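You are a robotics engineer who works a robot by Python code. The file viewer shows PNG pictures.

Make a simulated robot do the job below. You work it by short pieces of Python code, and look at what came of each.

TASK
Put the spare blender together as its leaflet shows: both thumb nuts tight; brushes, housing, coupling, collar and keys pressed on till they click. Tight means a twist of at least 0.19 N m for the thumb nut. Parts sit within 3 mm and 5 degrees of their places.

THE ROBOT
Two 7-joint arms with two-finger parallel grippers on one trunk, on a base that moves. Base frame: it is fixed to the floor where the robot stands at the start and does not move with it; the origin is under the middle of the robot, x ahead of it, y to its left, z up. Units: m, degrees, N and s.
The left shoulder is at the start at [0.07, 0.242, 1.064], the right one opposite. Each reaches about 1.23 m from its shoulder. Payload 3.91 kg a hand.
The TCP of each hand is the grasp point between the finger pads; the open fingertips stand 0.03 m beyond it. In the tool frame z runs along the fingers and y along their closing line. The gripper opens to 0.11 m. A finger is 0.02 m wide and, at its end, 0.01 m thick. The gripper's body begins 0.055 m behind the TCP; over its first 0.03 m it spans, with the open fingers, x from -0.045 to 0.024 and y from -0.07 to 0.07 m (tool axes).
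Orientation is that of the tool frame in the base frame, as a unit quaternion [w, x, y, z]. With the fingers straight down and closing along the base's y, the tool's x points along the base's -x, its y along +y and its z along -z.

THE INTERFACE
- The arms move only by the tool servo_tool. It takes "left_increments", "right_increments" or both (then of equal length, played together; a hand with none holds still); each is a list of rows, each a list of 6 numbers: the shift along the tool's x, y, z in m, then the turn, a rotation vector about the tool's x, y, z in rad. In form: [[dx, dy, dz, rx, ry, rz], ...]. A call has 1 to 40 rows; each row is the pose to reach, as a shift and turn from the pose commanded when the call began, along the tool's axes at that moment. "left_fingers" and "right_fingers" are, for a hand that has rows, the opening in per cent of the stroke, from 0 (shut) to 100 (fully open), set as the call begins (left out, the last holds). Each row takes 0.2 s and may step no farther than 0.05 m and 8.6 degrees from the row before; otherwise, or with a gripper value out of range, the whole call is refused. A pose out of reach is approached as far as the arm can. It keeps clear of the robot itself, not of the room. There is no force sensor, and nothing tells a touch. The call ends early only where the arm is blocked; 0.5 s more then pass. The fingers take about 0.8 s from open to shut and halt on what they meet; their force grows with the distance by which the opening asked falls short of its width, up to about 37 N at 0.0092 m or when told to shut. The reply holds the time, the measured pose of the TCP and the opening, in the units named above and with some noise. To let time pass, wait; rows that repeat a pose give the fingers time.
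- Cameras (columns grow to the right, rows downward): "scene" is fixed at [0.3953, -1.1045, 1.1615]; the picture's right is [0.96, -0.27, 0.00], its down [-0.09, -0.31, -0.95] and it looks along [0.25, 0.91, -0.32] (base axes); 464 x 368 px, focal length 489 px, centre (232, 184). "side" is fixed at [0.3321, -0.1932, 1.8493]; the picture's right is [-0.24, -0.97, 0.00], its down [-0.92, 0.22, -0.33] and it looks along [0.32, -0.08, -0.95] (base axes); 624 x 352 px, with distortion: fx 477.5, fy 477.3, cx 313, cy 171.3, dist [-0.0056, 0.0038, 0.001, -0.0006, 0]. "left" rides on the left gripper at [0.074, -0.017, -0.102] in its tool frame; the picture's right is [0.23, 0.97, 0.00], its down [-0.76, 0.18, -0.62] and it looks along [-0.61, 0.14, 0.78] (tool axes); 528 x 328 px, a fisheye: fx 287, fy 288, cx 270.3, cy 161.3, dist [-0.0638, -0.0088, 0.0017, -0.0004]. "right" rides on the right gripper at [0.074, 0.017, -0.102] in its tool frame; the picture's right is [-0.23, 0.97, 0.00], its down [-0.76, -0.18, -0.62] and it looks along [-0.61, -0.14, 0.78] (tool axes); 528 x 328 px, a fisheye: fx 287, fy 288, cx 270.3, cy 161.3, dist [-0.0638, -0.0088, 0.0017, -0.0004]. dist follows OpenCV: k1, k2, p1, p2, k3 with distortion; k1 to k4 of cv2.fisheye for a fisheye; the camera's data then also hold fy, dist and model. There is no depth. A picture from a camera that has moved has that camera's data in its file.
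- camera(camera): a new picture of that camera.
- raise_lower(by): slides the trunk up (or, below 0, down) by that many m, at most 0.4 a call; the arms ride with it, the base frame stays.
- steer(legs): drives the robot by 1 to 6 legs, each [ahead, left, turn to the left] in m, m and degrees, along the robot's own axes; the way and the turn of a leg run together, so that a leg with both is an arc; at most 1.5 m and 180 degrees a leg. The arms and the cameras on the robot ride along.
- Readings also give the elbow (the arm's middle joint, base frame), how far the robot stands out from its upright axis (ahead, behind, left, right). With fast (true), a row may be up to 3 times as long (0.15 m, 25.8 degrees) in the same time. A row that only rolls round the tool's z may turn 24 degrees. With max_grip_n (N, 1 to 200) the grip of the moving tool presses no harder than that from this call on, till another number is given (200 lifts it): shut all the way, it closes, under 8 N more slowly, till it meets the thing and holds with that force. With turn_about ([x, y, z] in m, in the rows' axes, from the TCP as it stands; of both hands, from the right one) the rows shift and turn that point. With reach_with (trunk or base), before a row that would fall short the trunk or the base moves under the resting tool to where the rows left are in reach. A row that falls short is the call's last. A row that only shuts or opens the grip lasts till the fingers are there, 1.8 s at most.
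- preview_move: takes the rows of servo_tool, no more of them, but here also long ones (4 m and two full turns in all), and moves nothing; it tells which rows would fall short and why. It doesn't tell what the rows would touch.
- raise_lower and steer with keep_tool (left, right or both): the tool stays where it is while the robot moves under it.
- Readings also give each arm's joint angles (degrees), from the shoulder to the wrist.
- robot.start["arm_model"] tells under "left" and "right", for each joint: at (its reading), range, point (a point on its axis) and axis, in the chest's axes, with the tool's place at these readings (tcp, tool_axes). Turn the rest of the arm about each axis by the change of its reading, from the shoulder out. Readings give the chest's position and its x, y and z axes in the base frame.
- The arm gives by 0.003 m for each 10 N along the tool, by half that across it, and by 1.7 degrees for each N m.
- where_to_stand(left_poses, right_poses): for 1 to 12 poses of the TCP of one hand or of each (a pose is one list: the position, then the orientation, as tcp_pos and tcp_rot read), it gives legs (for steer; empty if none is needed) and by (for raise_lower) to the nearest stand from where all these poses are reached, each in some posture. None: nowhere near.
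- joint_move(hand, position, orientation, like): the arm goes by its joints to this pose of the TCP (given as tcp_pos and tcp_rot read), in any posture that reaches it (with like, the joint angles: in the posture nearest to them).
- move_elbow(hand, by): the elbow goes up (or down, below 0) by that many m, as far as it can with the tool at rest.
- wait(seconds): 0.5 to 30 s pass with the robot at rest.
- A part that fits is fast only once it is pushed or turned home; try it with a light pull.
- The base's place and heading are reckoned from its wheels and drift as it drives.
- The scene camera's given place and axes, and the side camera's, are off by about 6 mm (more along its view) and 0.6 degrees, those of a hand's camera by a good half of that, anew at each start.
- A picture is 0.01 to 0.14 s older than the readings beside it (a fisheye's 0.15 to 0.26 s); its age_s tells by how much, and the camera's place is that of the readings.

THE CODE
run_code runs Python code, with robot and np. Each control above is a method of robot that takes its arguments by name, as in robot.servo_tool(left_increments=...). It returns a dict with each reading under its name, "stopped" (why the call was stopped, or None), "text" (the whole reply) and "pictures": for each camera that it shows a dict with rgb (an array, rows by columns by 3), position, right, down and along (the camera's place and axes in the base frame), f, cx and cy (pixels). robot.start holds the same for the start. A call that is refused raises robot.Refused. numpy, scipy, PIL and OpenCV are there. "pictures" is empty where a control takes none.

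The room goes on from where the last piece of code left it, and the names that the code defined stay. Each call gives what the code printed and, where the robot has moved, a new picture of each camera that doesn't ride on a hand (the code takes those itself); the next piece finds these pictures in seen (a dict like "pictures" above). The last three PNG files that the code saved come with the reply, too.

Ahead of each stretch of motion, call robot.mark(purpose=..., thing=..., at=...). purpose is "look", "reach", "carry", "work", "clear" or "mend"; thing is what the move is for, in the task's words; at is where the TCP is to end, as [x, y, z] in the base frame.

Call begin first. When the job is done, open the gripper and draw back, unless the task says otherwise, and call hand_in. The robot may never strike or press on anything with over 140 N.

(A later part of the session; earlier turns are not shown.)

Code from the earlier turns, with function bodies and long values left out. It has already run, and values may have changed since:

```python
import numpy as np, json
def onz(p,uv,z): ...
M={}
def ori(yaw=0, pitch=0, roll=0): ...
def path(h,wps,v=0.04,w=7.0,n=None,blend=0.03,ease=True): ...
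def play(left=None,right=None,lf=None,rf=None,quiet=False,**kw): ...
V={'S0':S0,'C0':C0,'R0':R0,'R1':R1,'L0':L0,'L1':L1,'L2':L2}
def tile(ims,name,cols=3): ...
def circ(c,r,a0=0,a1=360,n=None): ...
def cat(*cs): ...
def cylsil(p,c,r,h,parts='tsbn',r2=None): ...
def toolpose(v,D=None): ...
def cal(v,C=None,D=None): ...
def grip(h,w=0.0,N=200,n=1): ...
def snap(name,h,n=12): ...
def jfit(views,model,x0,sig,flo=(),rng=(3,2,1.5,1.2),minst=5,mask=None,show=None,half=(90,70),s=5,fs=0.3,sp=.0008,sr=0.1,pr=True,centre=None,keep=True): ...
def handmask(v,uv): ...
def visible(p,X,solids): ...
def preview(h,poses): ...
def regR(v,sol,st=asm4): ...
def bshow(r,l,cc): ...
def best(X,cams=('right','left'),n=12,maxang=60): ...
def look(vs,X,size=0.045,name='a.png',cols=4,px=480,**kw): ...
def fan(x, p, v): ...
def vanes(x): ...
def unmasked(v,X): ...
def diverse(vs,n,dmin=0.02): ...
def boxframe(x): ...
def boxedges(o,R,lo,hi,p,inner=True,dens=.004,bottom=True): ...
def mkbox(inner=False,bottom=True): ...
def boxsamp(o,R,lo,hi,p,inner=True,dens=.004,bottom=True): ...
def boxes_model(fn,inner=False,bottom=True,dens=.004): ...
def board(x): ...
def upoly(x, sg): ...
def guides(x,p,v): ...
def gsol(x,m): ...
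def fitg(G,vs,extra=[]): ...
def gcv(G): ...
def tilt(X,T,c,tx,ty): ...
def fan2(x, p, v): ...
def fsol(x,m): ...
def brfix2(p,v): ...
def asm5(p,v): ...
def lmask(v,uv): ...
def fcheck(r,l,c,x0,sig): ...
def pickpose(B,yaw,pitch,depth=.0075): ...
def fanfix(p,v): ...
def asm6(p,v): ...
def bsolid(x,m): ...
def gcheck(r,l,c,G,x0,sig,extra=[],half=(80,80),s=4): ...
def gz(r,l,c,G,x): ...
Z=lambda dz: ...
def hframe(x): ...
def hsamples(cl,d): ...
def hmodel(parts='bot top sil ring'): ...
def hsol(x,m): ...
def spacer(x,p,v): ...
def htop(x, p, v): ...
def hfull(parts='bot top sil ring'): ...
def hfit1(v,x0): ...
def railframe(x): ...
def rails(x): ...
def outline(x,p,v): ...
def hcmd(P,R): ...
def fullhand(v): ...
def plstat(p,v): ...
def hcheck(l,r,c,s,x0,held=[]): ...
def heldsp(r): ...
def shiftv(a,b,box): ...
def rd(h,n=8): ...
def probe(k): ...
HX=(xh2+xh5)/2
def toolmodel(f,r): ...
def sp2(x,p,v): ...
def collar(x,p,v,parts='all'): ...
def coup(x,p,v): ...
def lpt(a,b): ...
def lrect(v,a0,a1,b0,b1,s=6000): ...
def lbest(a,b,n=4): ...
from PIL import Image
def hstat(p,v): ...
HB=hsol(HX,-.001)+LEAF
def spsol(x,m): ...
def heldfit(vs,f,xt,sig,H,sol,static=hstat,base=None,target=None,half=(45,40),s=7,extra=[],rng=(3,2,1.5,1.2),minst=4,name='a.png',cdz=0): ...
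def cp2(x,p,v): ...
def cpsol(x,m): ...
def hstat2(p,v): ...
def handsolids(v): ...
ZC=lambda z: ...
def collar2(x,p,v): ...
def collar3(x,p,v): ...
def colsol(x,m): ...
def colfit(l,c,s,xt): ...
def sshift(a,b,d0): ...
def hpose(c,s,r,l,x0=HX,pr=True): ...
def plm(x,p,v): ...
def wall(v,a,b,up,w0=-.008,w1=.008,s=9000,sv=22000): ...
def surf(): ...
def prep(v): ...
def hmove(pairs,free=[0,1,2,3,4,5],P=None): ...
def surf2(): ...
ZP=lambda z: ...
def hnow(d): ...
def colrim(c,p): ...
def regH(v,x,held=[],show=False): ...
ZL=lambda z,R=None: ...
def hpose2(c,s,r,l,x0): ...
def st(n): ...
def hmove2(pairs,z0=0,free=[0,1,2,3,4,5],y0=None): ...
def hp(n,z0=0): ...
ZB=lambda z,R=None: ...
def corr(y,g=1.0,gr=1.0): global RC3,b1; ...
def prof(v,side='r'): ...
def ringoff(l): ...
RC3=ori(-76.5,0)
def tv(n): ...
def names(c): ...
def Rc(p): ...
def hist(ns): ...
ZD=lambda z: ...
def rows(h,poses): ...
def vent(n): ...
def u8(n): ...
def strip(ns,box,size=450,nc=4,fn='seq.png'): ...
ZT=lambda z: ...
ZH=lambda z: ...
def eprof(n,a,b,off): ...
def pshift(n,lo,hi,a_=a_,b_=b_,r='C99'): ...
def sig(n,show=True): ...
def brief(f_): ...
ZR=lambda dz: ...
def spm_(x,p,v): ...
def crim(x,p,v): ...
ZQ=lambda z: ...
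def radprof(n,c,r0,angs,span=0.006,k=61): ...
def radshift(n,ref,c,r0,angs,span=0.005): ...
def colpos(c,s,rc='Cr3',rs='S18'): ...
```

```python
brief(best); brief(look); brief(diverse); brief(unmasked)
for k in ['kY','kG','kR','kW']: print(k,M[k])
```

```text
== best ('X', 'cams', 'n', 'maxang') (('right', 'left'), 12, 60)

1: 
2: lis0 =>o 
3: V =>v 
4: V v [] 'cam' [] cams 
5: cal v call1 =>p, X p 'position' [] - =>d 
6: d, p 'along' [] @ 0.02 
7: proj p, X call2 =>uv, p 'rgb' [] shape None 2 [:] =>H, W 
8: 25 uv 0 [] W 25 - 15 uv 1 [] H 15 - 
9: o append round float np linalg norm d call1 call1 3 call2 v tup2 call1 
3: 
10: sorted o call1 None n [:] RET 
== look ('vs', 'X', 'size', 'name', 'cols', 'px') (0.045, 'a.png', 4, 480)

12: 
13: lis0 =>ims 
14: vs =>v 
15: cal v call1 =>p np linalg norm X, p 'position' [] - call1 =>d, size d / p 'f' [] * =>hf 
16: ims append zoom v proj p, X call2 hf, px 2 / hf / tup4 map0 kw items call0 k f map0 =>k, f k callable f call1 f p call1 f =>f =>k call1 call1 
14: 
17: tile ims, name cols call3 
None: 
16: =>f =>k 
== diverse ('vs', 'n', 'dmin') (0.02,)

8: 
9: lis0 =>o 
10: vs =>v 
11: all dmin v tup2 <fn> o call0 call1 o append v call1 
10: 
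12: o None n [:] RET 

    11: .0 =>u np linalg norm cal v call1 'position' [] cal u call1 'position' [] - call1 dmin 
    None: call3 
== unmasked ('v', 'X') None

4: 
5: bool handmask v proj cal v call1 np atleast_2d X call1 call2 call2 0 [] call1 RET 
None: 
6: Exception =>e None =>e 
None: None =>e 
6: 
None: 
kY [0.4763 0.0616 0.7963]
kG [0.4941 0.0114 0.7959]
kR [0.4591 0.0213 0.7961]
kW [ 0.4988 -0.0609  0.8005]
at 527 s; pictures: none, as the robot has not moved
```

```python
KV={}
for k in ['kY','kG','kR','kW']:
    c_=[v_ for d_,v_ in best(M[k],n=200) if unmasked(v_,M[k])]
    KV[k]=diverse(c_,8,0.04); print(k,[(v_,round(float(np.linalg.norm(cal(v_)['position']-M[k])),2)) for v_ in KV[k]])
look(KV['kY'],M['kY'],0.025,'a.png',4,440)
look(KV['kW'],M['kW'],0.03,'b.png',4,440)
look(KV['kG'],(M['kG']+M['kR'])/2,0.045,'c.png',4,440)
```

```text
kY [('R44', 0.34), ('R48', 0.36), ('R57', 0.37), ('R134', 0.41), ('L90', 0.42), ('L93', 0.46), ('R148', 0.63), ('R156', 0.7)]
kG [('R51', 0.29), ('R44', 0.31), ('R48', 0.32), ('R57', 0.34), ('R63', 0.37), ('R134', 0.37), ('L90', 0.43), ('L93', 0.47)]
kR [('R51', 0.3), ('R44', 0.33), ('R48', 0.34), ('R57', 0.36), ('R134', 0.39), ('R63', 0.39), ('L91', 0.45), ('L93', 0.48)]
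kW [('L141', 0.17), ('L117', 0.22), ('R56', 0.25), ('R48', 0.27), ('R44', 0.28), ('R42', 0.3), ('R134', 0.33), ('R63', 0.32)]
at 527 s; pictures: a.png, b.png, c.png
```

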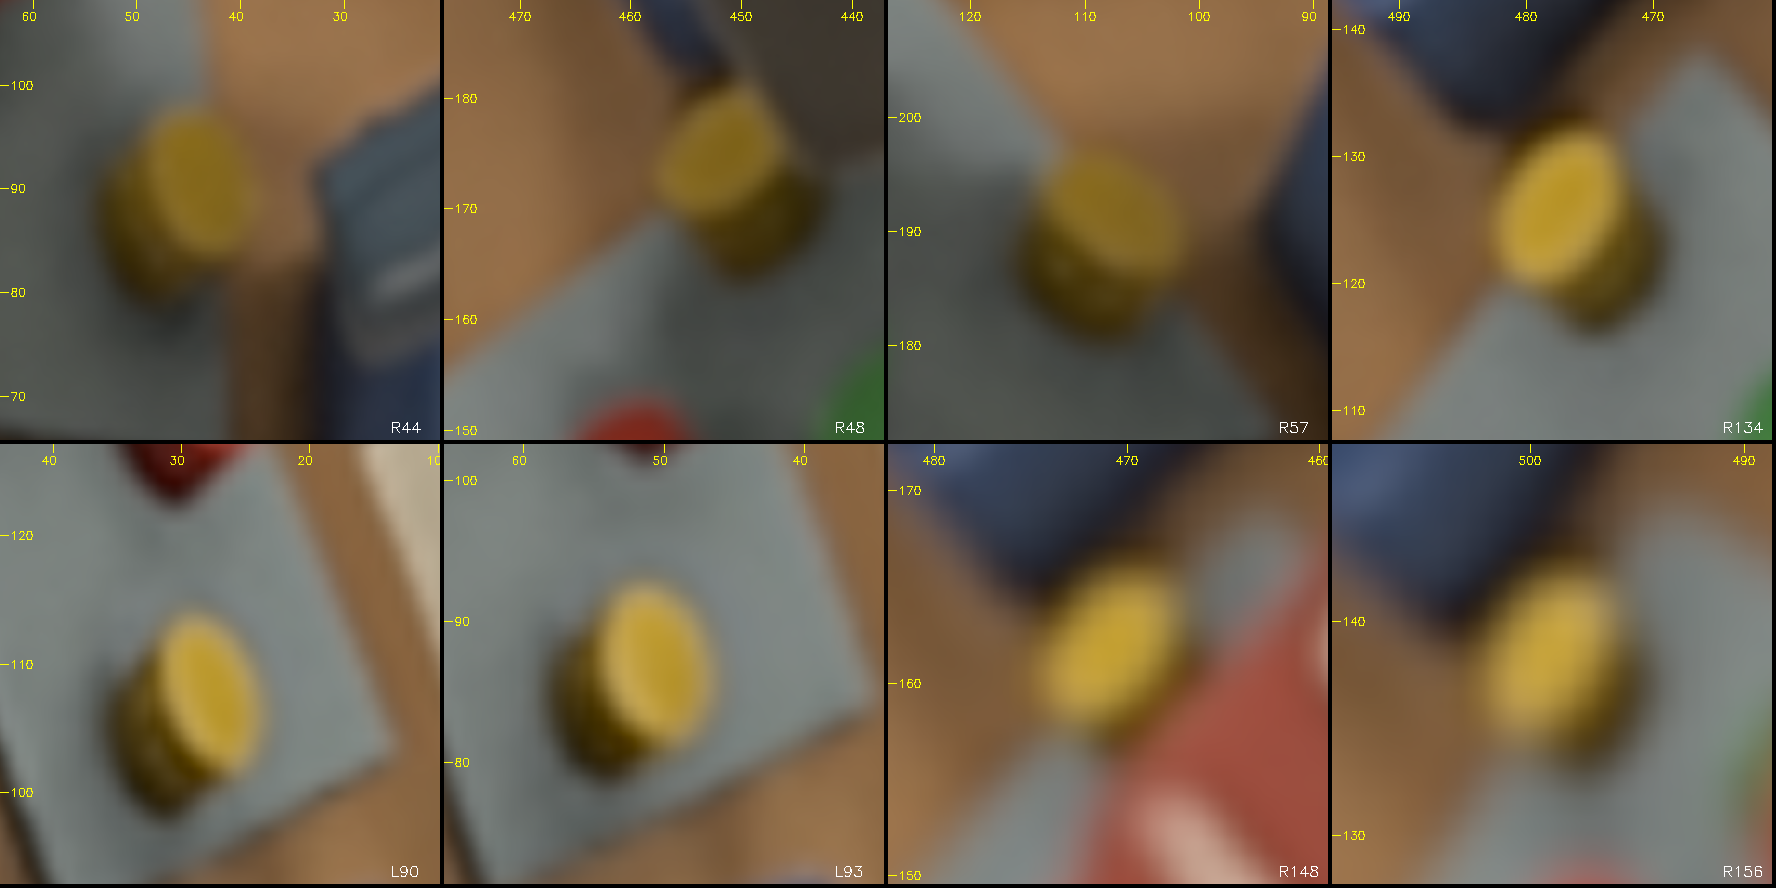

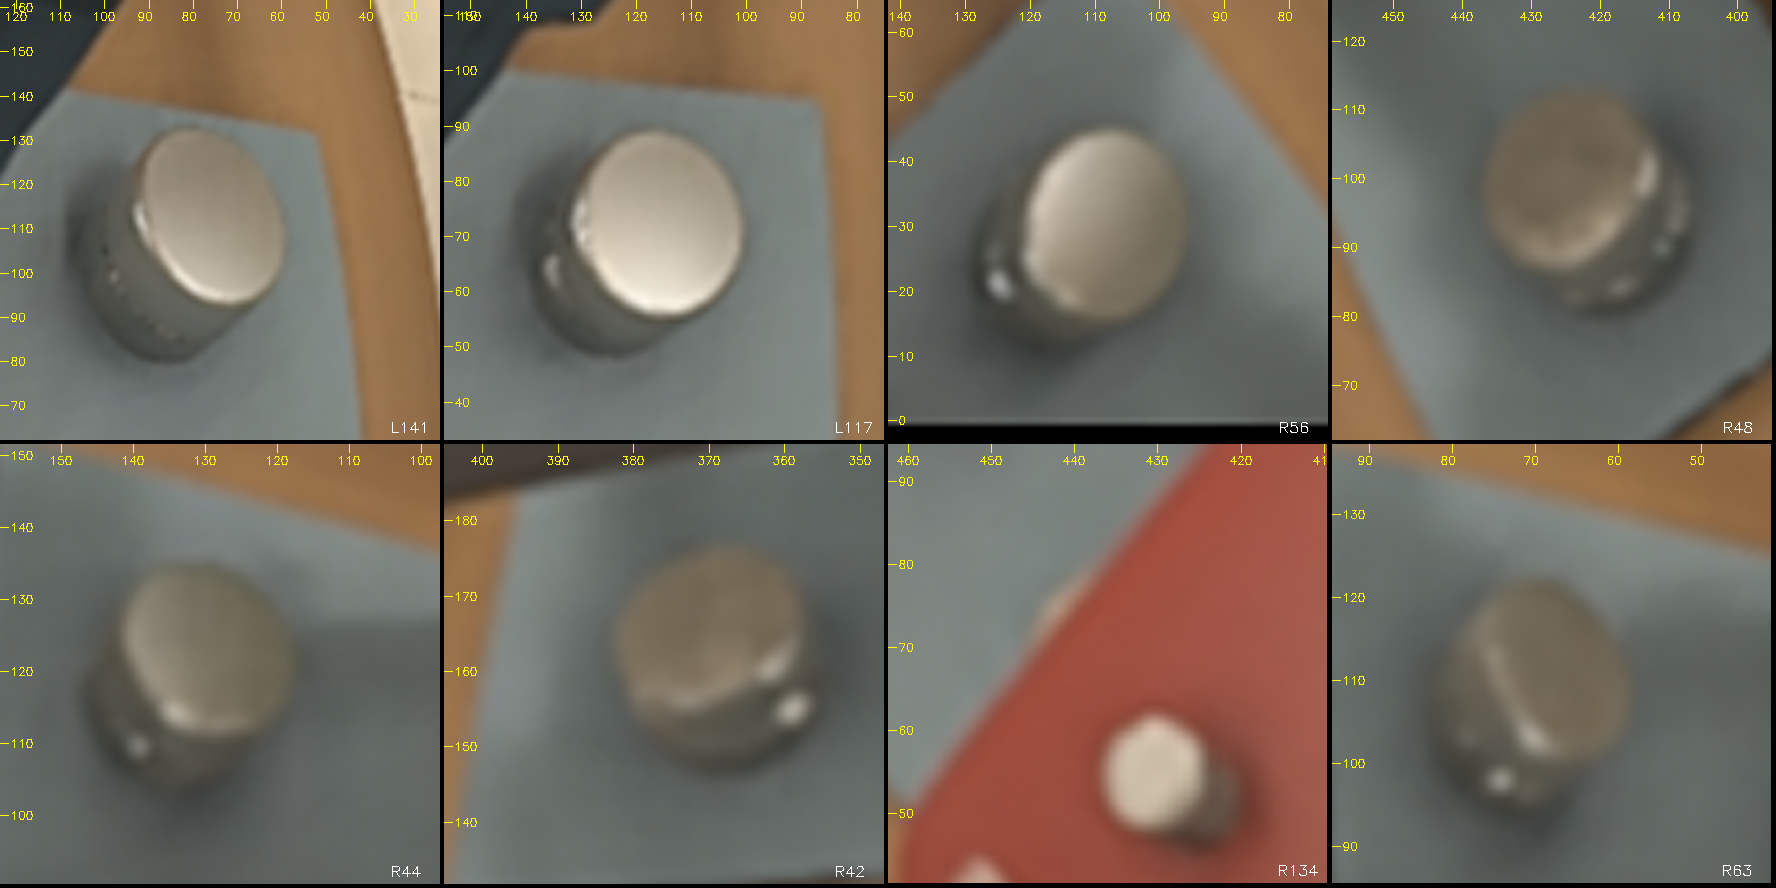

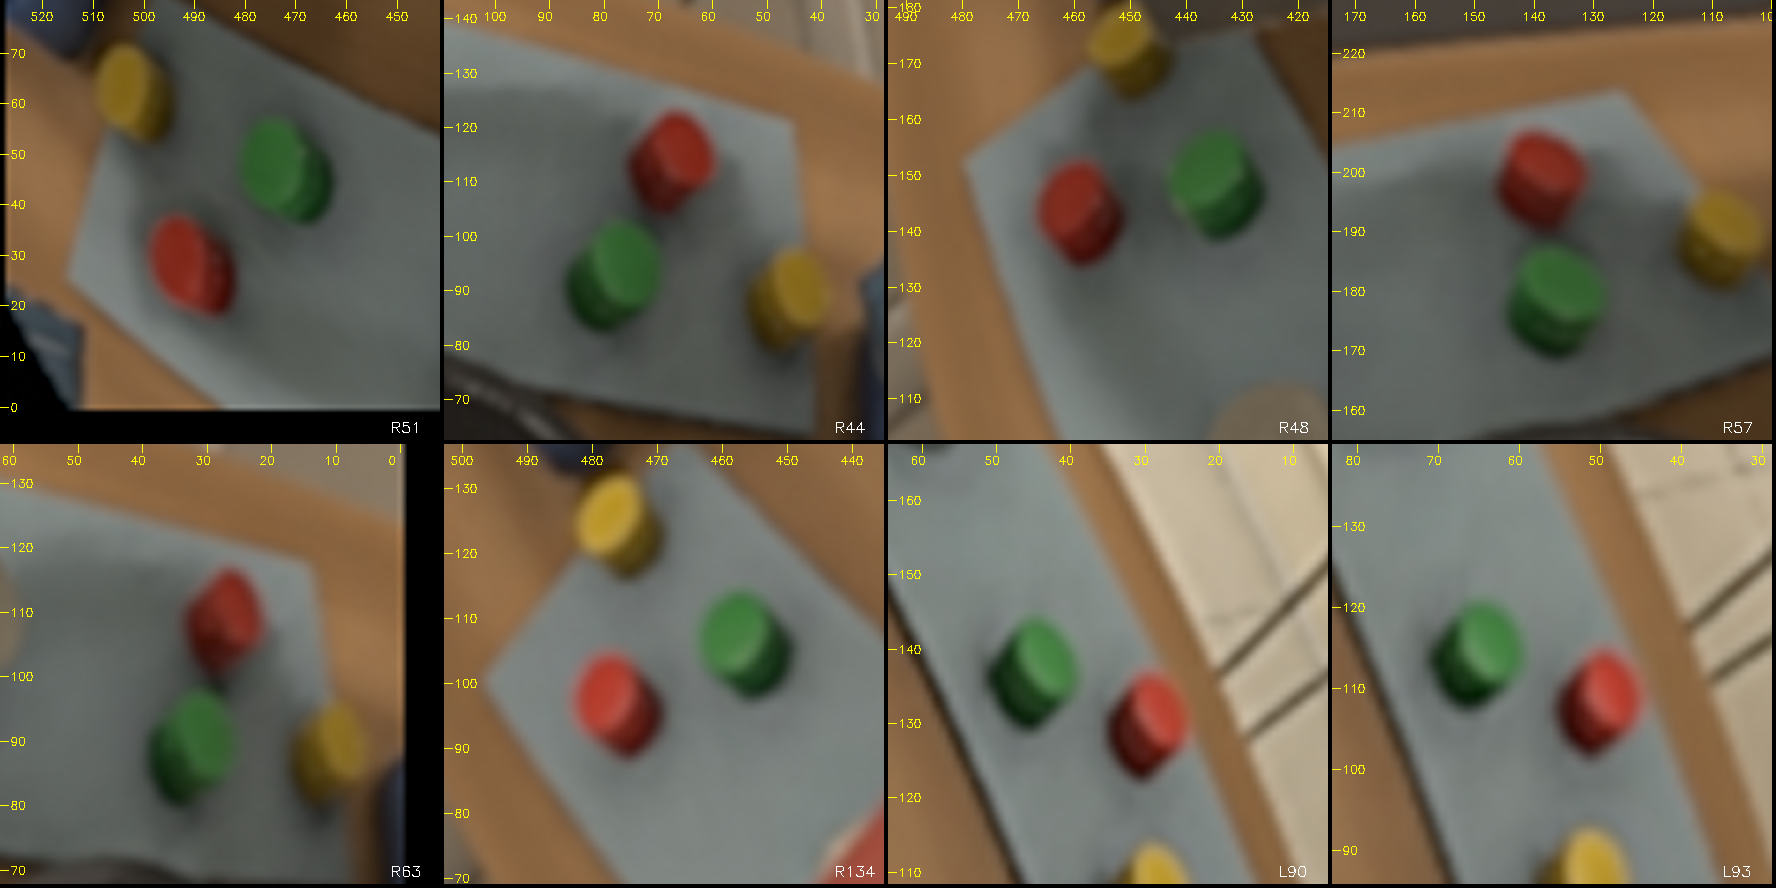

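```python
def keym(x,p,v): return cylsil(p,np.array(x[:3]),x[3],x[4],'tsbn')
KX={}
ims=[]
for k,vs,r_,h_ in [('kY',['R44','R48','R57','R134','L90','L93','SM7'],.0095,.012),('kG',['R51','R44','R48','R57','R63','R134','L90','L93','SM7','M7'],.0095,.012),('kR',['R51','R44','R48','R57','R134','L91','L93','SM7','M7'],.0095,.012),('kW',['L141','L117','R56','R48','R44','R42','R63','SM7'],.0135,.016)]:
    sh=[]
    KX[k]=jfit(vs,keym,list(M[k])+[r_,h_],[.003,.003,.003,.002,.003],mask=handmask,rng=(2.5,2,1.5,1.2),minst=3,show=sh,half=(18,18),s=8)
    ims+=sh[:6]
tile(ims,'a.png',6)
```

```text
fit [0.47675, 0.06222, 0.79662, 0.00899, 0.01171] sd [0.11, 0.11, 0.17, 0.08, 0.27] [('R44', 25, 0.24), ('R48', 16, 0.21), ('R57', 62, 0.13), ('R134', 60, 0.19), ('L90', 22, 0.73), ('L93', 61, 0.16), ('SM7', 55, 0.08)]
fit [0.49451, 0.01214, 0.79617, 0.00912, 0.01094] sd [0.1, 0.11, 0.14, 0.07, 0.21] [('R51', 58, 0.2), ('R44', 17, 0.21), ('R48', 17, 0.36), ('R57', 56, 0.24), ('R63', 61, 0.1), ('R134', 61, 0.12), ('L90', 24, 0.71), ('L93', 61, 0.1), ('SM7', 53, 0.31), ('M7', 55, 0.2)]
fit [0.45981, 0.02218, 0.79569, 0.00886, 0.0112] sd [0.09, 0.1, 0.14, 0.07, 0.23] [('R51', 58, 0.38), ('R44', 14, 0.39), ('R48', 17, 0.29), ('R57', 59, 0.37), ('R134', 62, 0.11), ('L91', 61, 0.47), ('L93', 62, 0.2), ('SM7', 62, 0.2), ('M7', 61, 0.2)]
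fit [0.49984, -0.06019, 0.80152, 0.01308, 0.01758] sd [0.1, 0.08, 0.16, 0.05, 0.26] [('L141', 42, 0.2), ('L117', 47, 0.24), ('R56', 51, 0.13), ('R48', 26, 0.33), ('R44', 26, 0.19), ('R42', 16, 0.23), ('R63', 43, 0.22), ('SM7', 62, 0.43)]
at 527 s; pictures: a.png
```

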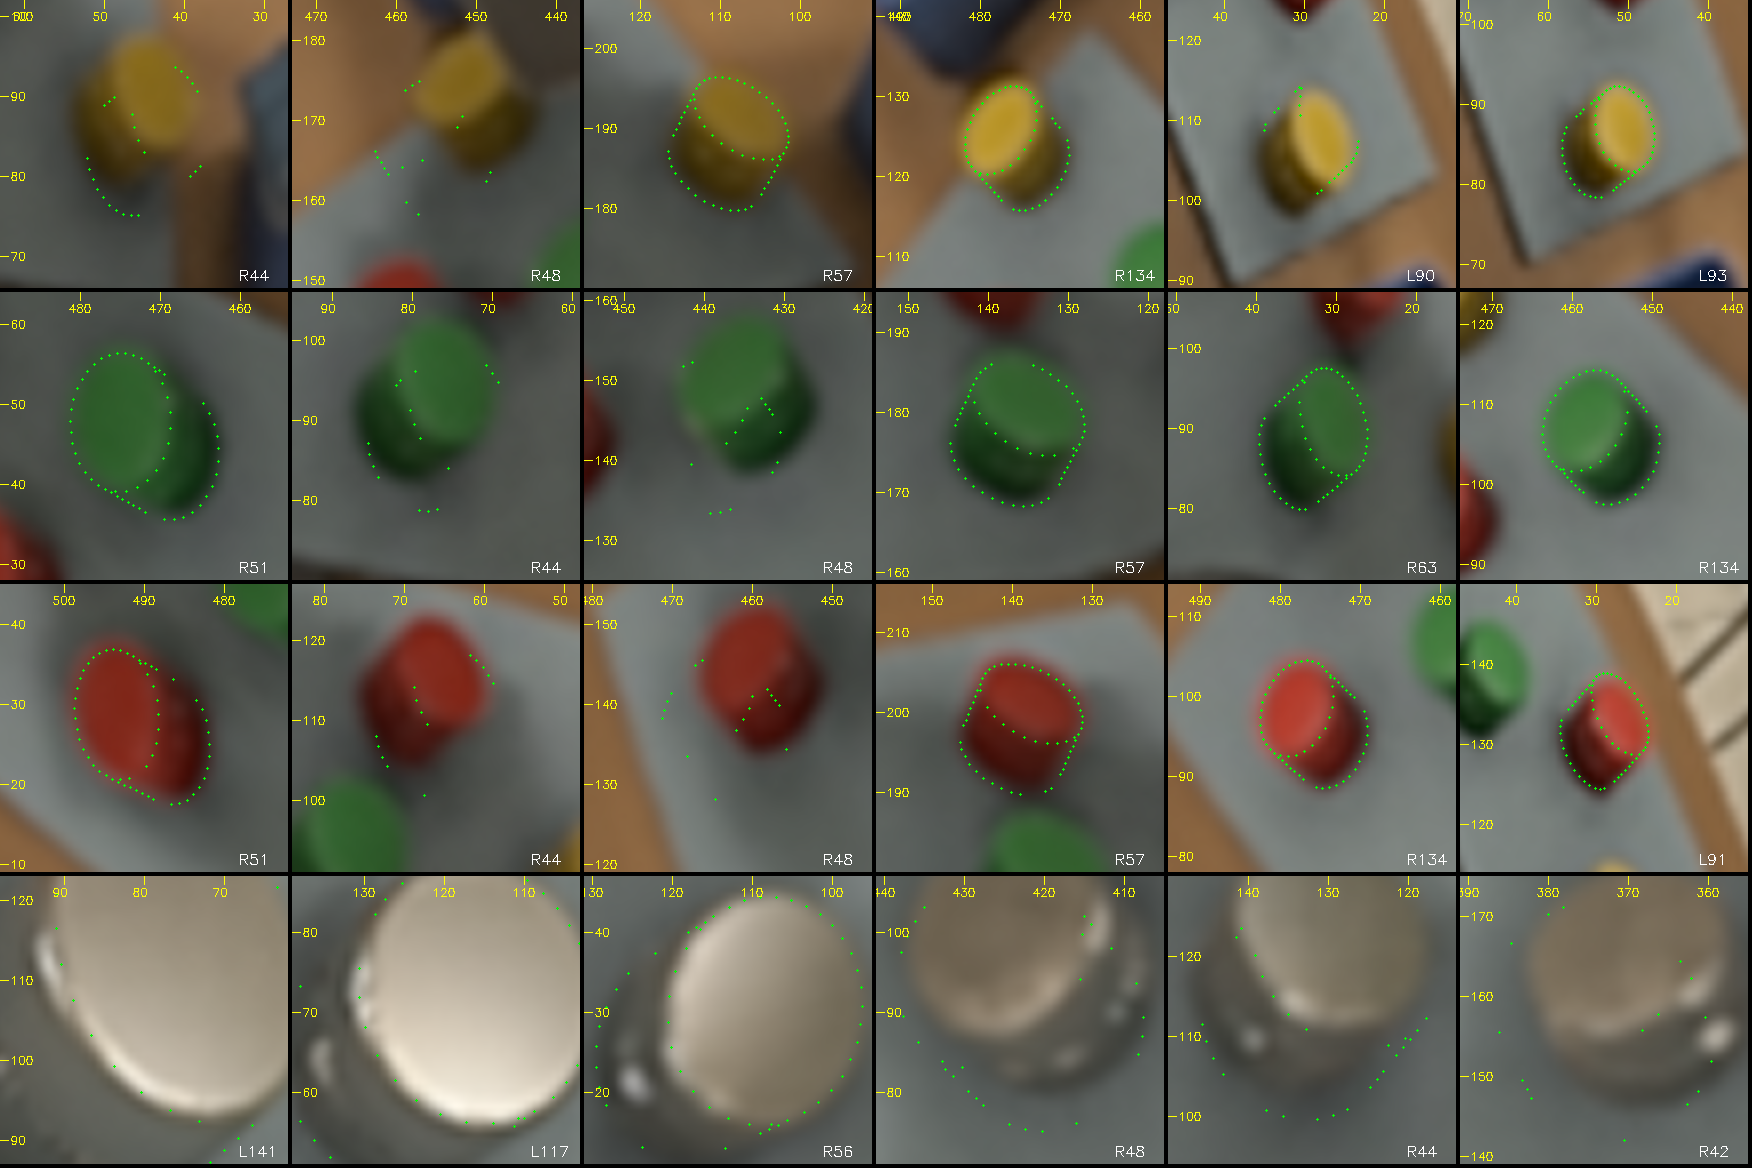

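```python
print('tray corners',[np.round(onz(cal('SM7'),np.array(u,float),0.81),3) for u in [(163,310),(139,236),(108,332)]])
RY_=ori(13,0)
ky=np.array([0.4777,0.0622,0.0]); ZY=lambda z:(ky+[0,0,z],RY_)
robot.mark(purpose='reach',thing='yellow key',at=[ky[0],ky[1],0.82])
w1=path('left',[ZQ(1.022),(np.array([0.50,0.02,0.97]),ori(0,0)),ZY(.90),ZY(.846)],v=0.04,w=8,blend=0.02)
print(len(w1)); print(preview('left',w1))
```

```text
tray corners [array([0.454, 0.093, 0.81 ]), array([0.621, 0.123, 0.81 ]), array([0.437, 0.208, 0.81 ])]
16
every row is in reach
True
at 527 s; pictures: scene, side
```

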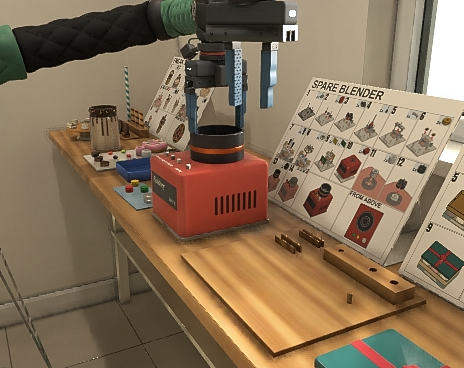

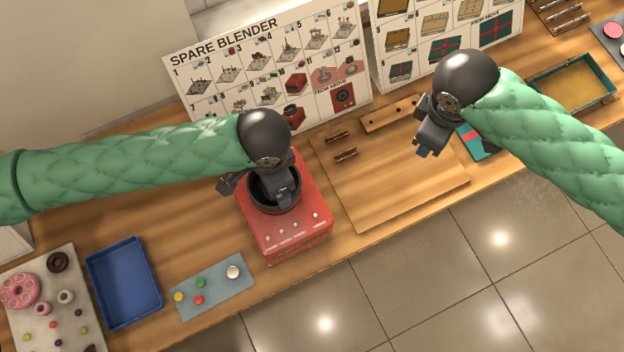

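```python
robot.mark(purpose='clear',thing='collar',at=[0.624,-0.188,1.012])
play(left=[ZQ(1.001),ZQ(1.012)])
snap('SN0','side'); sig('N0'); colpos('N0','SN0'); snap('L160','left')
ZY=lambda z:(ky+[0,0,z],RC3)
robot.mark(purpose='reach',thing='yellow key',at=[ky[0],ky[1],0.82])
w1=path('left',[(np.array([0.612,-0.168,1.022]),RC3),(np.array([0.50,0.02,0.97]),RC3),ZY(.90),ZY(.846)],v=0.045,w=8,blend=0.03)
play(left=w1+[ZY(.846)],lf=0.032)
snap('L161','left'); snap('SN1','side'); sig('N1'); colpos('N1','SN1','N0','SN0')
def keyfit(v,k,pr=True):
    x0=KX[k].copy(); sh=[]
    x=jfit([v],keym,x0,[.003,.003,.0008,.0004,.0008],mask=handmask,rng=(5,4,3,2,1.5),minst=3,show=sh,half=(50,45),s=8,pr=pr)
    t_,R_t=toolpose(v); d=x[:3]-t_
    print('   key in tool mm',np.round(R_t.T@d*1e3,2),'world',np.round(d*1e3,2)); tile(sh,'a.png',1)
    return x,d
xy_,d_=keyfit('L161','kY')
```

```text
left t=527.9 pos [ 0.6227 -0.1878  1.01  ] err mm [-1.6  0.  -2. ] ypr [-76.51  -0.27  -0.21] rerr [ 0.21  0.27 -0.01] w 0.0921 q [102.8, 11.8, -88.2, 103.2, 103.0, -91.2, 15.2] 
    sig N0 [-0.01  0.01] [ 0.02 -0.  ] LATCHED
    collar dx 0.05 dy 0.03 (-0.02 0.08) dz 0.02 [-0.02  0.06]
L160 cam-tcp [ 0.6219 -0.1879  1.0101] [-76.58  -0.01  -0.1 ] read [ 0.6227 -0.1878  1.01  ] [-76.51  -0.27  -0.21]
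left t=530.7 pos [0.4761 0.0627 0.8446] err mm [-1.6  0.5 -1.4] ypr [-76.44  -0.16   0.02] rerr [0.16 0.02 0.06] w 0.0321 q [93.3, 39.9, -97.1, 138.8, 87.5, -84.8, 22.3] 
L161 cam-tcp [0.4765 0.0611 0.8446] [-76.58  -0.01   0.07] read [0.4761 0.0627 0.8446] [-76.44  -0.16   0.02]
    sig N1 [-0.02  0.03] [0.02 0.  ] LATCHED
    collar dx 0.06 dy 0.00 (-0.05 0.05) dz -0.01 [ 0.08 -0.02]
fit [0.47775, 0.06305, 0.79668, 0.00921, 0.01192] sd [0.21, 0.36, 0.79, 0.08, 0.51] [('L161', 62, 0.15)]
   key in tool mm [ 1.61  1.59 47.93] world [  1.22   1.95 -47.92]
at 531 s; pictures: scene, side, a.png
```

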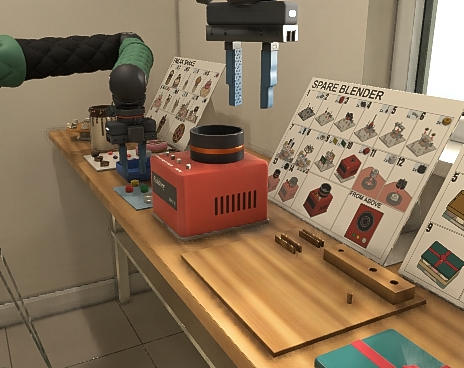

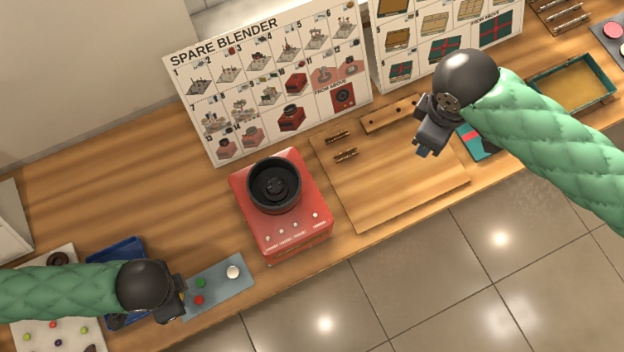

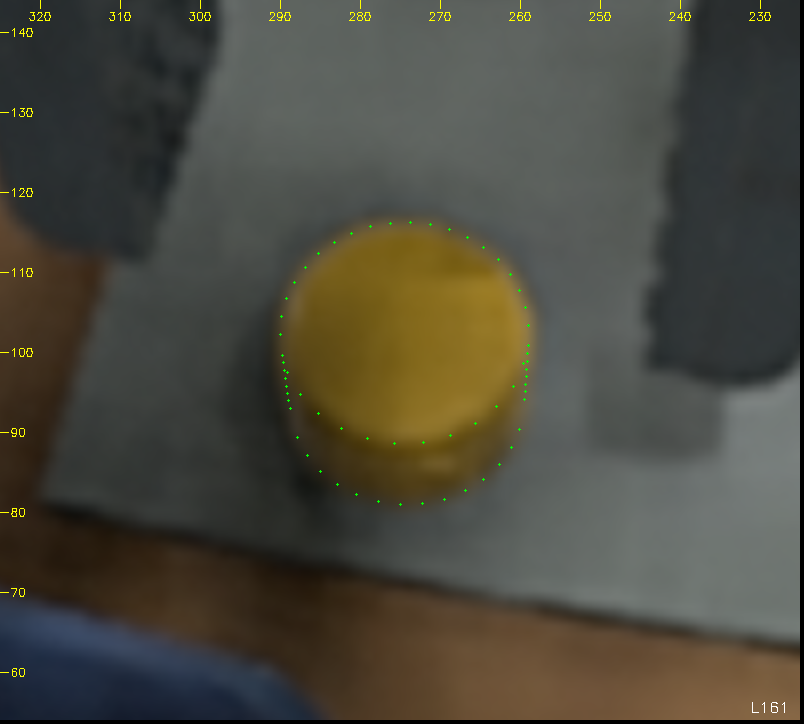

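```python
ky=ky+[0.0010,0.0014,0]
play(left=path('left',[ZY(.8203)],n=4),lf=0.027)
grip('left',0.0,10,1)
snap('L162','left')
xy_,d_=keyfit('L162','kY')
```

```text
left t=531.7 pos [0.4783 0.0642 0.8193] err mm [-0.4  0.6 -1. ] ypr [-76.44  -0.09  -0.07] rerr [0.07 0.09 0.06] w 0.0272 q [92.4, 39.9, -99.3, 138.4, 85.0, -83.6, 22.2] 
left t=532.9 pos [0.4774 0.0638 0.8195] err mm [-1.3  0.2 -0.8] ypr [-76.44  -0.25  -0.05] rerr [0.23 0.11 0.06] w 0.0185 q [92.4, 39.8, -99.3, 138.4, 85.2, -83.7, 22.2] 
L162 cam-tcp [0.4776 0.0631 0.8191] [-76.5   -0.3   -0.03] read [0.4774 0.0638 0.8195] [-76.44  -0.25  -0.05]
fit [0.47792, 0.06339, 0.79662, 0.00907, 0.01165] sd [0.34, 0.44, 0.78, 0.14, 0.53] [('L162', 23, 0.06)]
   key in tool mm [ 0.07  0.35 22.49] world [  0.29   0.26 -22.49]
at 533 s; pictures: scene, side, a.png
```

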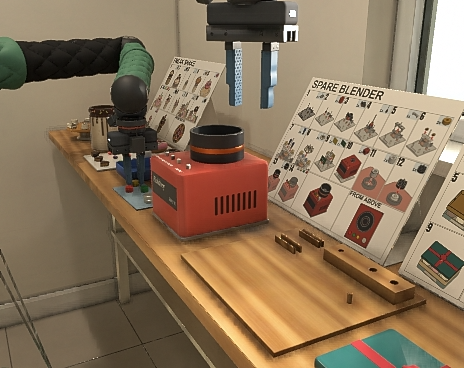

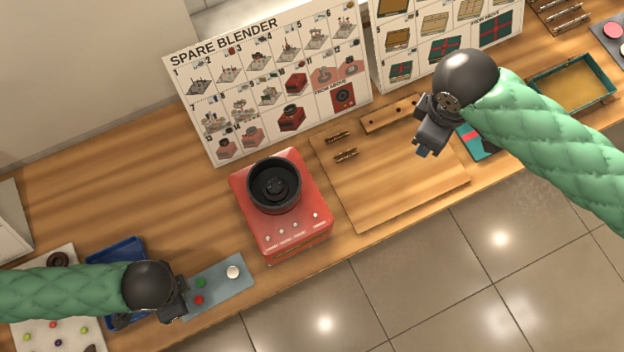

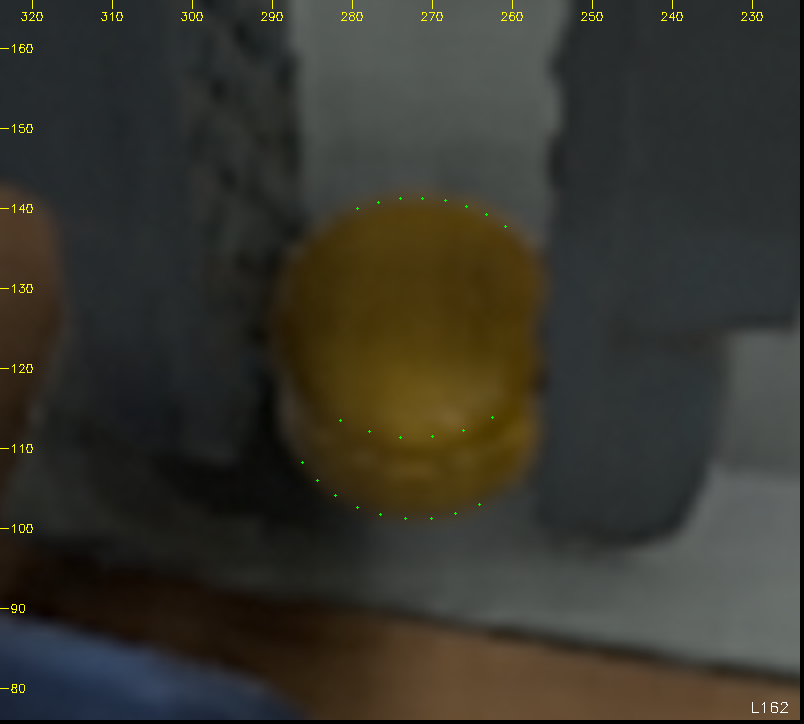

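```python
o_=np.array(HX[:3]); cy_,sy_=np.cos(HX[3]),np.sin(HX[3]); hX=np.array([cy_,sy_,0]); hY=np.array([-sy_,cy_,0])
PIN={k:o_+HX[16]*hX+HX[i]*hY for k,i in [('kR',17),('kG',18),('kY',19),('kW',20)]}
print(PIN)
pc_=PIN['kY']*[1,1,0]+[0.0008,0.0,0]; RP_=ori(13,0); ZK=lambda z:(pc_+[0,0,z],RP_)
robot.mark(purpose='carry',thing='yellow key',at=[pc_[0],pc_[1],0.948])
w1=path('left',[ZY(.87),(np.array([0.49,-0.02,0.975]),ori(-35,0)),(np.array([0.522,-0.17,0.98]),ori(10,0)),ZK(.977),ZK(.960)],v=0.04,w=8,blend=0.02)
print(len(w1),preview('left',w1))
play(left=w1+[ZK(.960)])
snap('L163','left'); snap('SN2','side'); sig('N2')
Image.fromarray(u8('L163')).resize((1584,984),Image.BICUBIC).save('a.png')
```

```text
{'kR': array([ 0.5288, -0.1534,  0.9117]), 'kG': array([ 0.5356, -0.1825,  0.9117]), 'kY': array([ 0.5423, -0.2117,  0.9117]), 'kW': array([ 0.5522, -0.2543,  0.9117])}
every row is in reach
16 True
left t=536.8 pos [ 0.5428 -0.2134  0.9603] err mm [-0.3 -1.7  0.3] ypr [12.97  0.13  0.1 ] rerr [ 0.13 -0.1  -0.03] w 0.0185 q [106.4, 8.6, -94.5, 110.8, 104.0, -82.4, 113.7] 
L163 cam-tcp [ 0.5428 -0.2135  0.9594] [12.98  0.22  0.02] read [ 0.5428 -0.2134  0.9603] [12.97  0.13  0.1 ]
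    sig N2 [-0.01  0.03] [0.01 0.  ] LATCHED
at 537 s; pictures: scene, side, a.png
```

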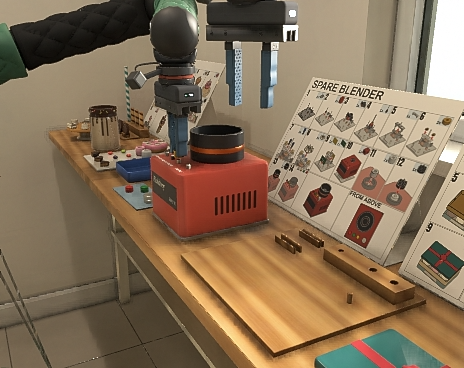

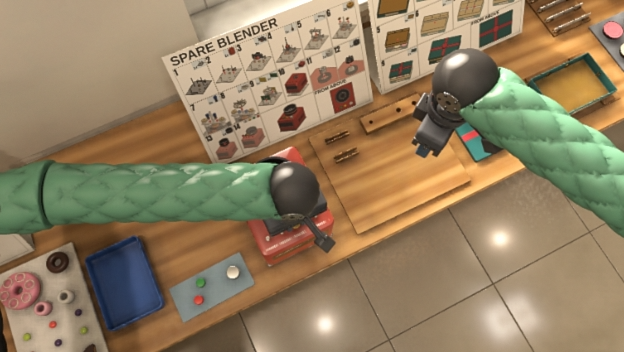

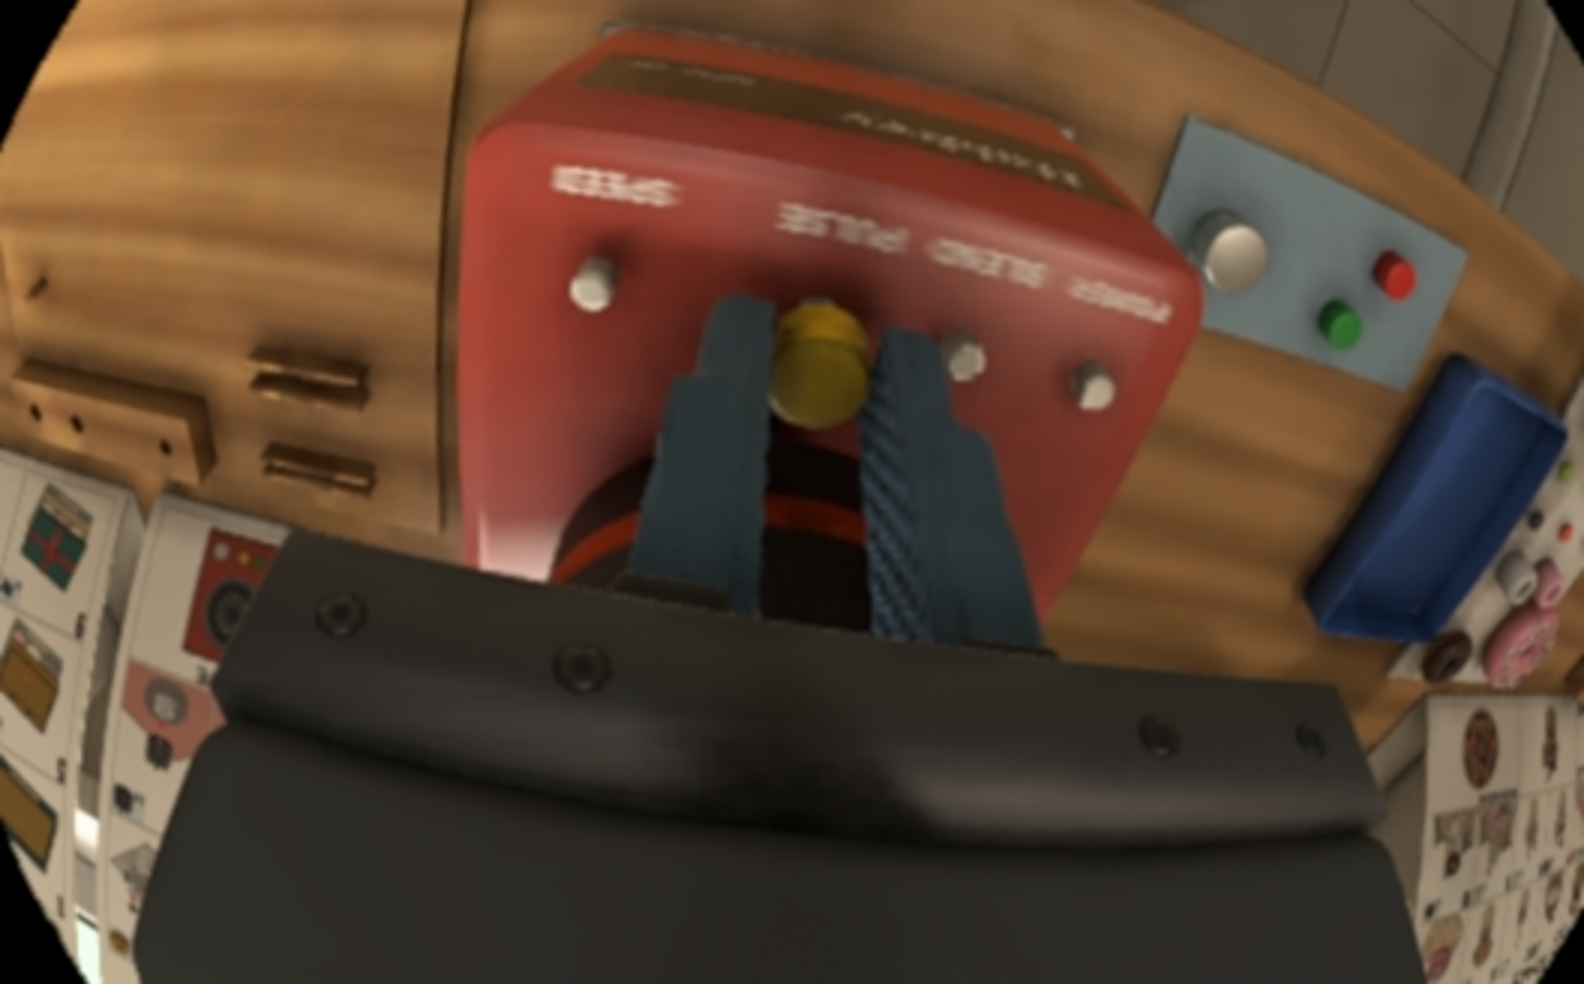

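```python
brief(htop); brief(visible); brief(handsolids)
KS=['kR','kG','kY','kW']
def pinm(x,p,v,ks=KS):
    return cat(*[cylsil(p,np.array([x[2*KS.index(k)],x[2*KS.index(k)+1],x[8]]),x[9],x[8]-0.9117,'tsn') for k in ks])
xp0=np.r_[np.concatenate([PIN[k][:2] for k in KS]),0.9189,0.0038]
vsP=['L143','L160','L157','R150','R155','R133','L163','N1','SN1']
look(vsP[:7],(PIN['kG']+PIN['kY'])/2+[0,0,0.005],0.075,'a.png',4,480)
```

```text
== htop ('x', 'p', 'v') None

1: 
3: hframe x call1 =>o, R R T p 'position' [] o - @ =>cl 'position' cl map1 =>q, x 6 15 [:] =>f, b =>hw, H =>rc, ro =>ri, rh =>fil np degrees np arctan2 cl 1 [] cl 0 [] call2 call1 =>az 
4: lis0 =>cs 
5: cl 2 [] 1.2 np hypot cl 0 [] cl 1 [] call2 * cs circ np zeros 3 call1 x 15 [] 0 360 14 call5 circ rh EZ * ri az 110 + az 250 + 10 call5 circ 0 EZ * ri az 130 + az 230 + 8 call5 lis3 += =>cs 
6: range 4 call1 =>k 
7: np array x 16 [] x 17 k + [] k 3 x 22 [] x 23 [] lis3 call1 =>c cs append V v [] 'cam' [] 'scene' circ c x 21 [] 0 360 10 call5 cylsil q c x 21 [] c 2 [] 't' call5 call1 
8: V v [] 'cam' [] 'scene' 
9: cl c - =>d np degrees np arctan2 d 1 [] d 0 [] call2 call1 =>a cs append circ c lis0 (1, 1, 0) * x 21 [] a 50 - a 50 + 4 call5 call1 
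6: 
10: cat cs call0 =>X =>T o X R T @ + T R T @ tup2 RET 
== visible ('p', 'X', 'solids') None

2: 
3: p 'position' [] =>C, C X - =>d np linalg norm d 1 ('axis',) call2 =>L, d L None None sli2 None tup2 [] / =>d np ones len X call1 bool call2 =>ok 
4: solids =>so 
5: np full len X call1 0.0015 call2 =>t0, L copy call0 =>t1 
6: <fn> =>slab 
8: so 0 [] 'c' 
9: so =>_, c =>r, h X, c - =>o, slab o None None sli2 2 tup2 [] d None None sli2 2 tup2 [] h neg 0 call4 =>a =>b np maximum t0 a call2 =>t0 np minimum t1 b call2 =>t1 
10: d None None sli2 None 2 sli2 tup2 [] 2 ** sum 1 call1 =>A o None None sli2 None 2 sli2 tup2 [] d None None sli2 None 2 sli2 tup2 [] * sum 1 call1 =>B o None None sli2 None 2 sli2 tup2 [] 2 ** sum 1 call1 r, r * - =>Cc B B * A Cc * - =>q 
11: np sqrt np maximum q 0 call2 call1 =>sq np maximum t0 B neg sq - A / call2 =>t0 np minimum t1 B neg sq + A / call2 =>t1, ok q 0 t1, t0 & &= =>ok 
13: so =>_, c =>R =>lo =>hi X, c - R @ =>o, d R @ =>dd 
14: range 3 call1 =>k 
15: slab o None None sli2 k tup2 [] dd None None sli2 k tup2 [] lo k [] hi k [] call4 =>a =>b np maximum t0 a call2 =>t0 np minimum t1 b call2 =>t1 
14: 
16: ok, t1 t0 &= =>ok 
4: 
17: ok RET 

    6: 
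    7: np where abs dd call1 1e-09 1e-09 dd call3 =>dd, lo o - dd / =>a, hi o - dd / =>b np minimum a, b call2 np maximum a, b call2 tup2 RET 
== handsolids ('v',) None

10: 
11: _hs v call1 =>s 'b' s 0 [] 1 [] s 0 [] 2 [] (-0.047, -0.075, -0.2) (0.0245, 0.075, -0.0545) tup5 s 0 => s RET
at 537 s; pictures: a.png
```

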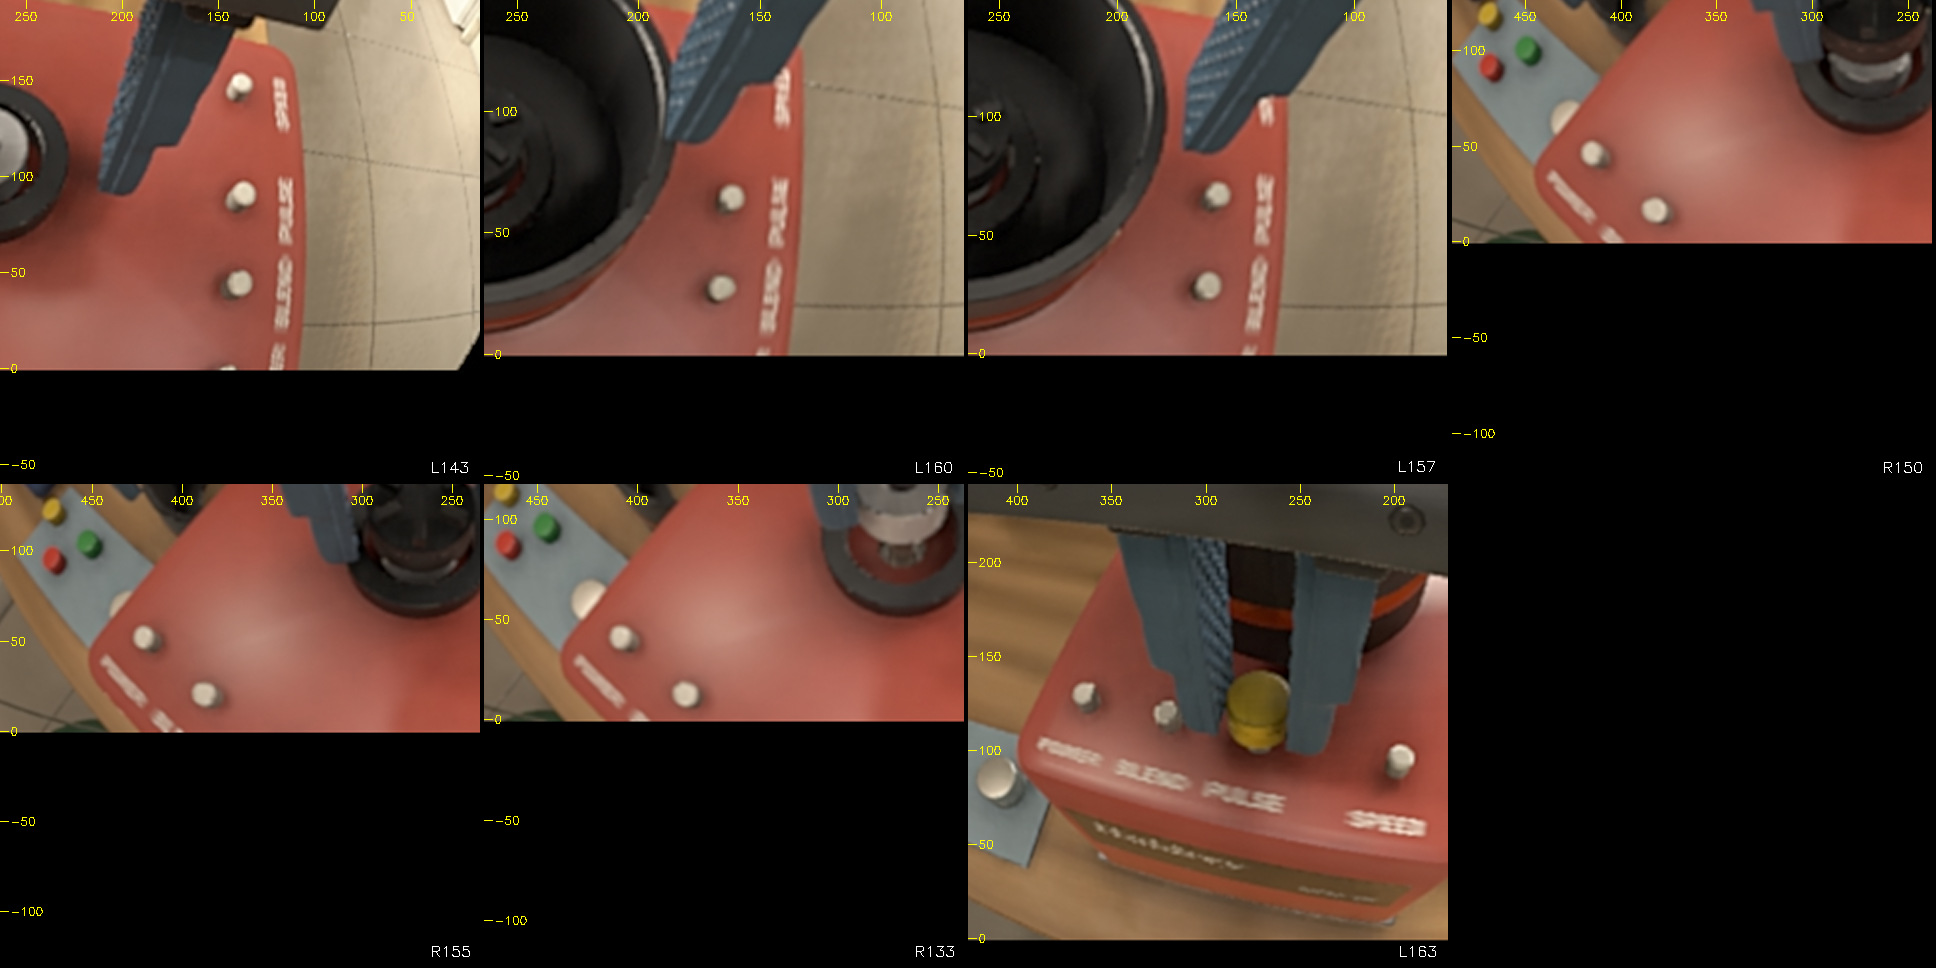

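```python
PLACED={}
hm_=hmodel('bot top sil')
def kstat(p,v):
    cs_=[hm_(HX,p,v)]
    sc_=V[v]['cam']=='scene'
    for k in KS:
        if k in PLACED: cs_.append(cylsil(p,PLACED[k][:3],PLACED[k][3],PLACED[k][4],'tsb' if sc_ else 'tsbn'))
        else:
            c=PIN[k]+[0,0,0.0072]
            cs_.append(cylsil(p,c,0.0038,0.0072,'ts') if sc_ else cat(circ(c,0.0038,n=16),cylsil(p,c,0.0038,0.0072,'b')))
    cs_.append(cylsil(p,np.array([0.6231,-0.1891,0.9653]),0.053,0.0536,'bs' if not sc_ else 'tsb'))
    return cat(*cs_)
def kbase(): return HB+[('c',np.array([0.6231,-0.1891,0.9653]),0.0515,0.0525)]+[('c',PLACED[k][:3]-[0,0,.001],PLACED[k][3]-.0012,PLACED[k][4]-.002) for k in PLACED]
def keyh(x,p,v): return cylsil(p,np.array(x[:3]),x[3],x[4],'tsb' if V[v]['cam']=='scene' else 'tsbn')
def kfit(l,c,k,xt,sg=[.0006,.0004,.0008,.0003,.0006,.004,.004],name='a.png'):
    x,o,b=heldfit([l,c],keyh,xt,sg,4,cpsol,static=kstat,base=kbase(),target=PIN[k],half=(90,45),s=5.5,name=name)
    return x,b-PIN[k]
xt_,e_=kfit('L163','N2','kY',[0.0,0.0002,0.0225,0.0093,0.0117,0,0])
```

```text
fit [-0.00031, 0.00027, 0.02234, 0.00933, 0.01227, 0.0, 0.00041] sd [0.27, 0.21, 0.47, 0.11, 0.37, 3.98, 3.94] [('L163', 195, 0.16), ('N2', 294, 0.2)]
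   L163 tcp [ 0.5425 -0.212   0.9597] [12.84  0.05  0.18] sd [0.12 0.13 0.14] -cam [-0.2  1.4  0.3] -read [-0.3  1.4 -0.6] -cmd [-0.6 -0.3 -0.3]
top [ 0.5428 -0.2117  0.9373] bottom [ 0.5428 -0.2116  0.9251] axis deg [ 0.01 -0.18]
bottom - target mm [ 0.43  0.1  13.37]
at 537 s; pictures: none, as the robot has not moved
```

```python
def kfit(l,c,k,xt,sg=[.0006,.0004,.0008,.0003,.0006,.004,.004],name='a.png'):
    x,o,b=heldfit([l,c],keyh,xt,sg,4,cpsol,static=kstat,base=kbase(),target=PIN[k],half=(55,38),s=5.5,name=name)
    return x,b-PIN[k]
pc_=pc_-[0.0004,0.0001,0]
play(left=path('left',[ZK(.9505)],n=5)+[ZK(.9505)],max_grip_n=1.5)
snap('L164','left'); sig('N3')
xt_,e_=kfit('L164','N3','kY',xt_)
```

```text
left t=538.3 pos [ 0.5413 -0.2113  0.9491] err mm [-1.4  0.5 -1.4] ypr [12.97  0.03  0.23] rerr [ 0.23  0.03 -0.03] w 0.019 q [105.8, 8.6, -95.1, 111.1, 103.3, -82.1, 113.9] 
L164 cam-tcp [ 0.5421 -0.212   0.9485] [12.92  0.01  0.17] read [ 0.5413 -0.2113  0.9491] [12.97  0.03  0.23]
    sig N3 [-0.03  0.03] [ 0.01 -0.  ] LATCHED
fit [-0.00078, 0.00037, 0.02293, 0.00929, 0.01259, 9e-05, 0.00087] sd [0.24, 0.23, 0.41, 0.12, 0.37, 3.98, 3.95] [('L164', 185, 0.13), ('N3', 238, 0.19)]
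   L164 tcp [ 0.5414 -0.2121  0.9495] [12.82 -0.04  0.21] sd [0.11 0.11 0.13] -cam [-0.7 -0.1  1.1] -read [ 0.1 -0.8  0.4] -cmd [-1.4 -0.3 -1. ]
top [ 0.542  -0.2115  0.9266] bottom [ 0.542  -0.2114  0.914 ] axis deg [ 0.13 -0.19]
bottom - target mm [-0.35  0.29  2.33]
at 538 s; pictures: scene, side, a.png
```

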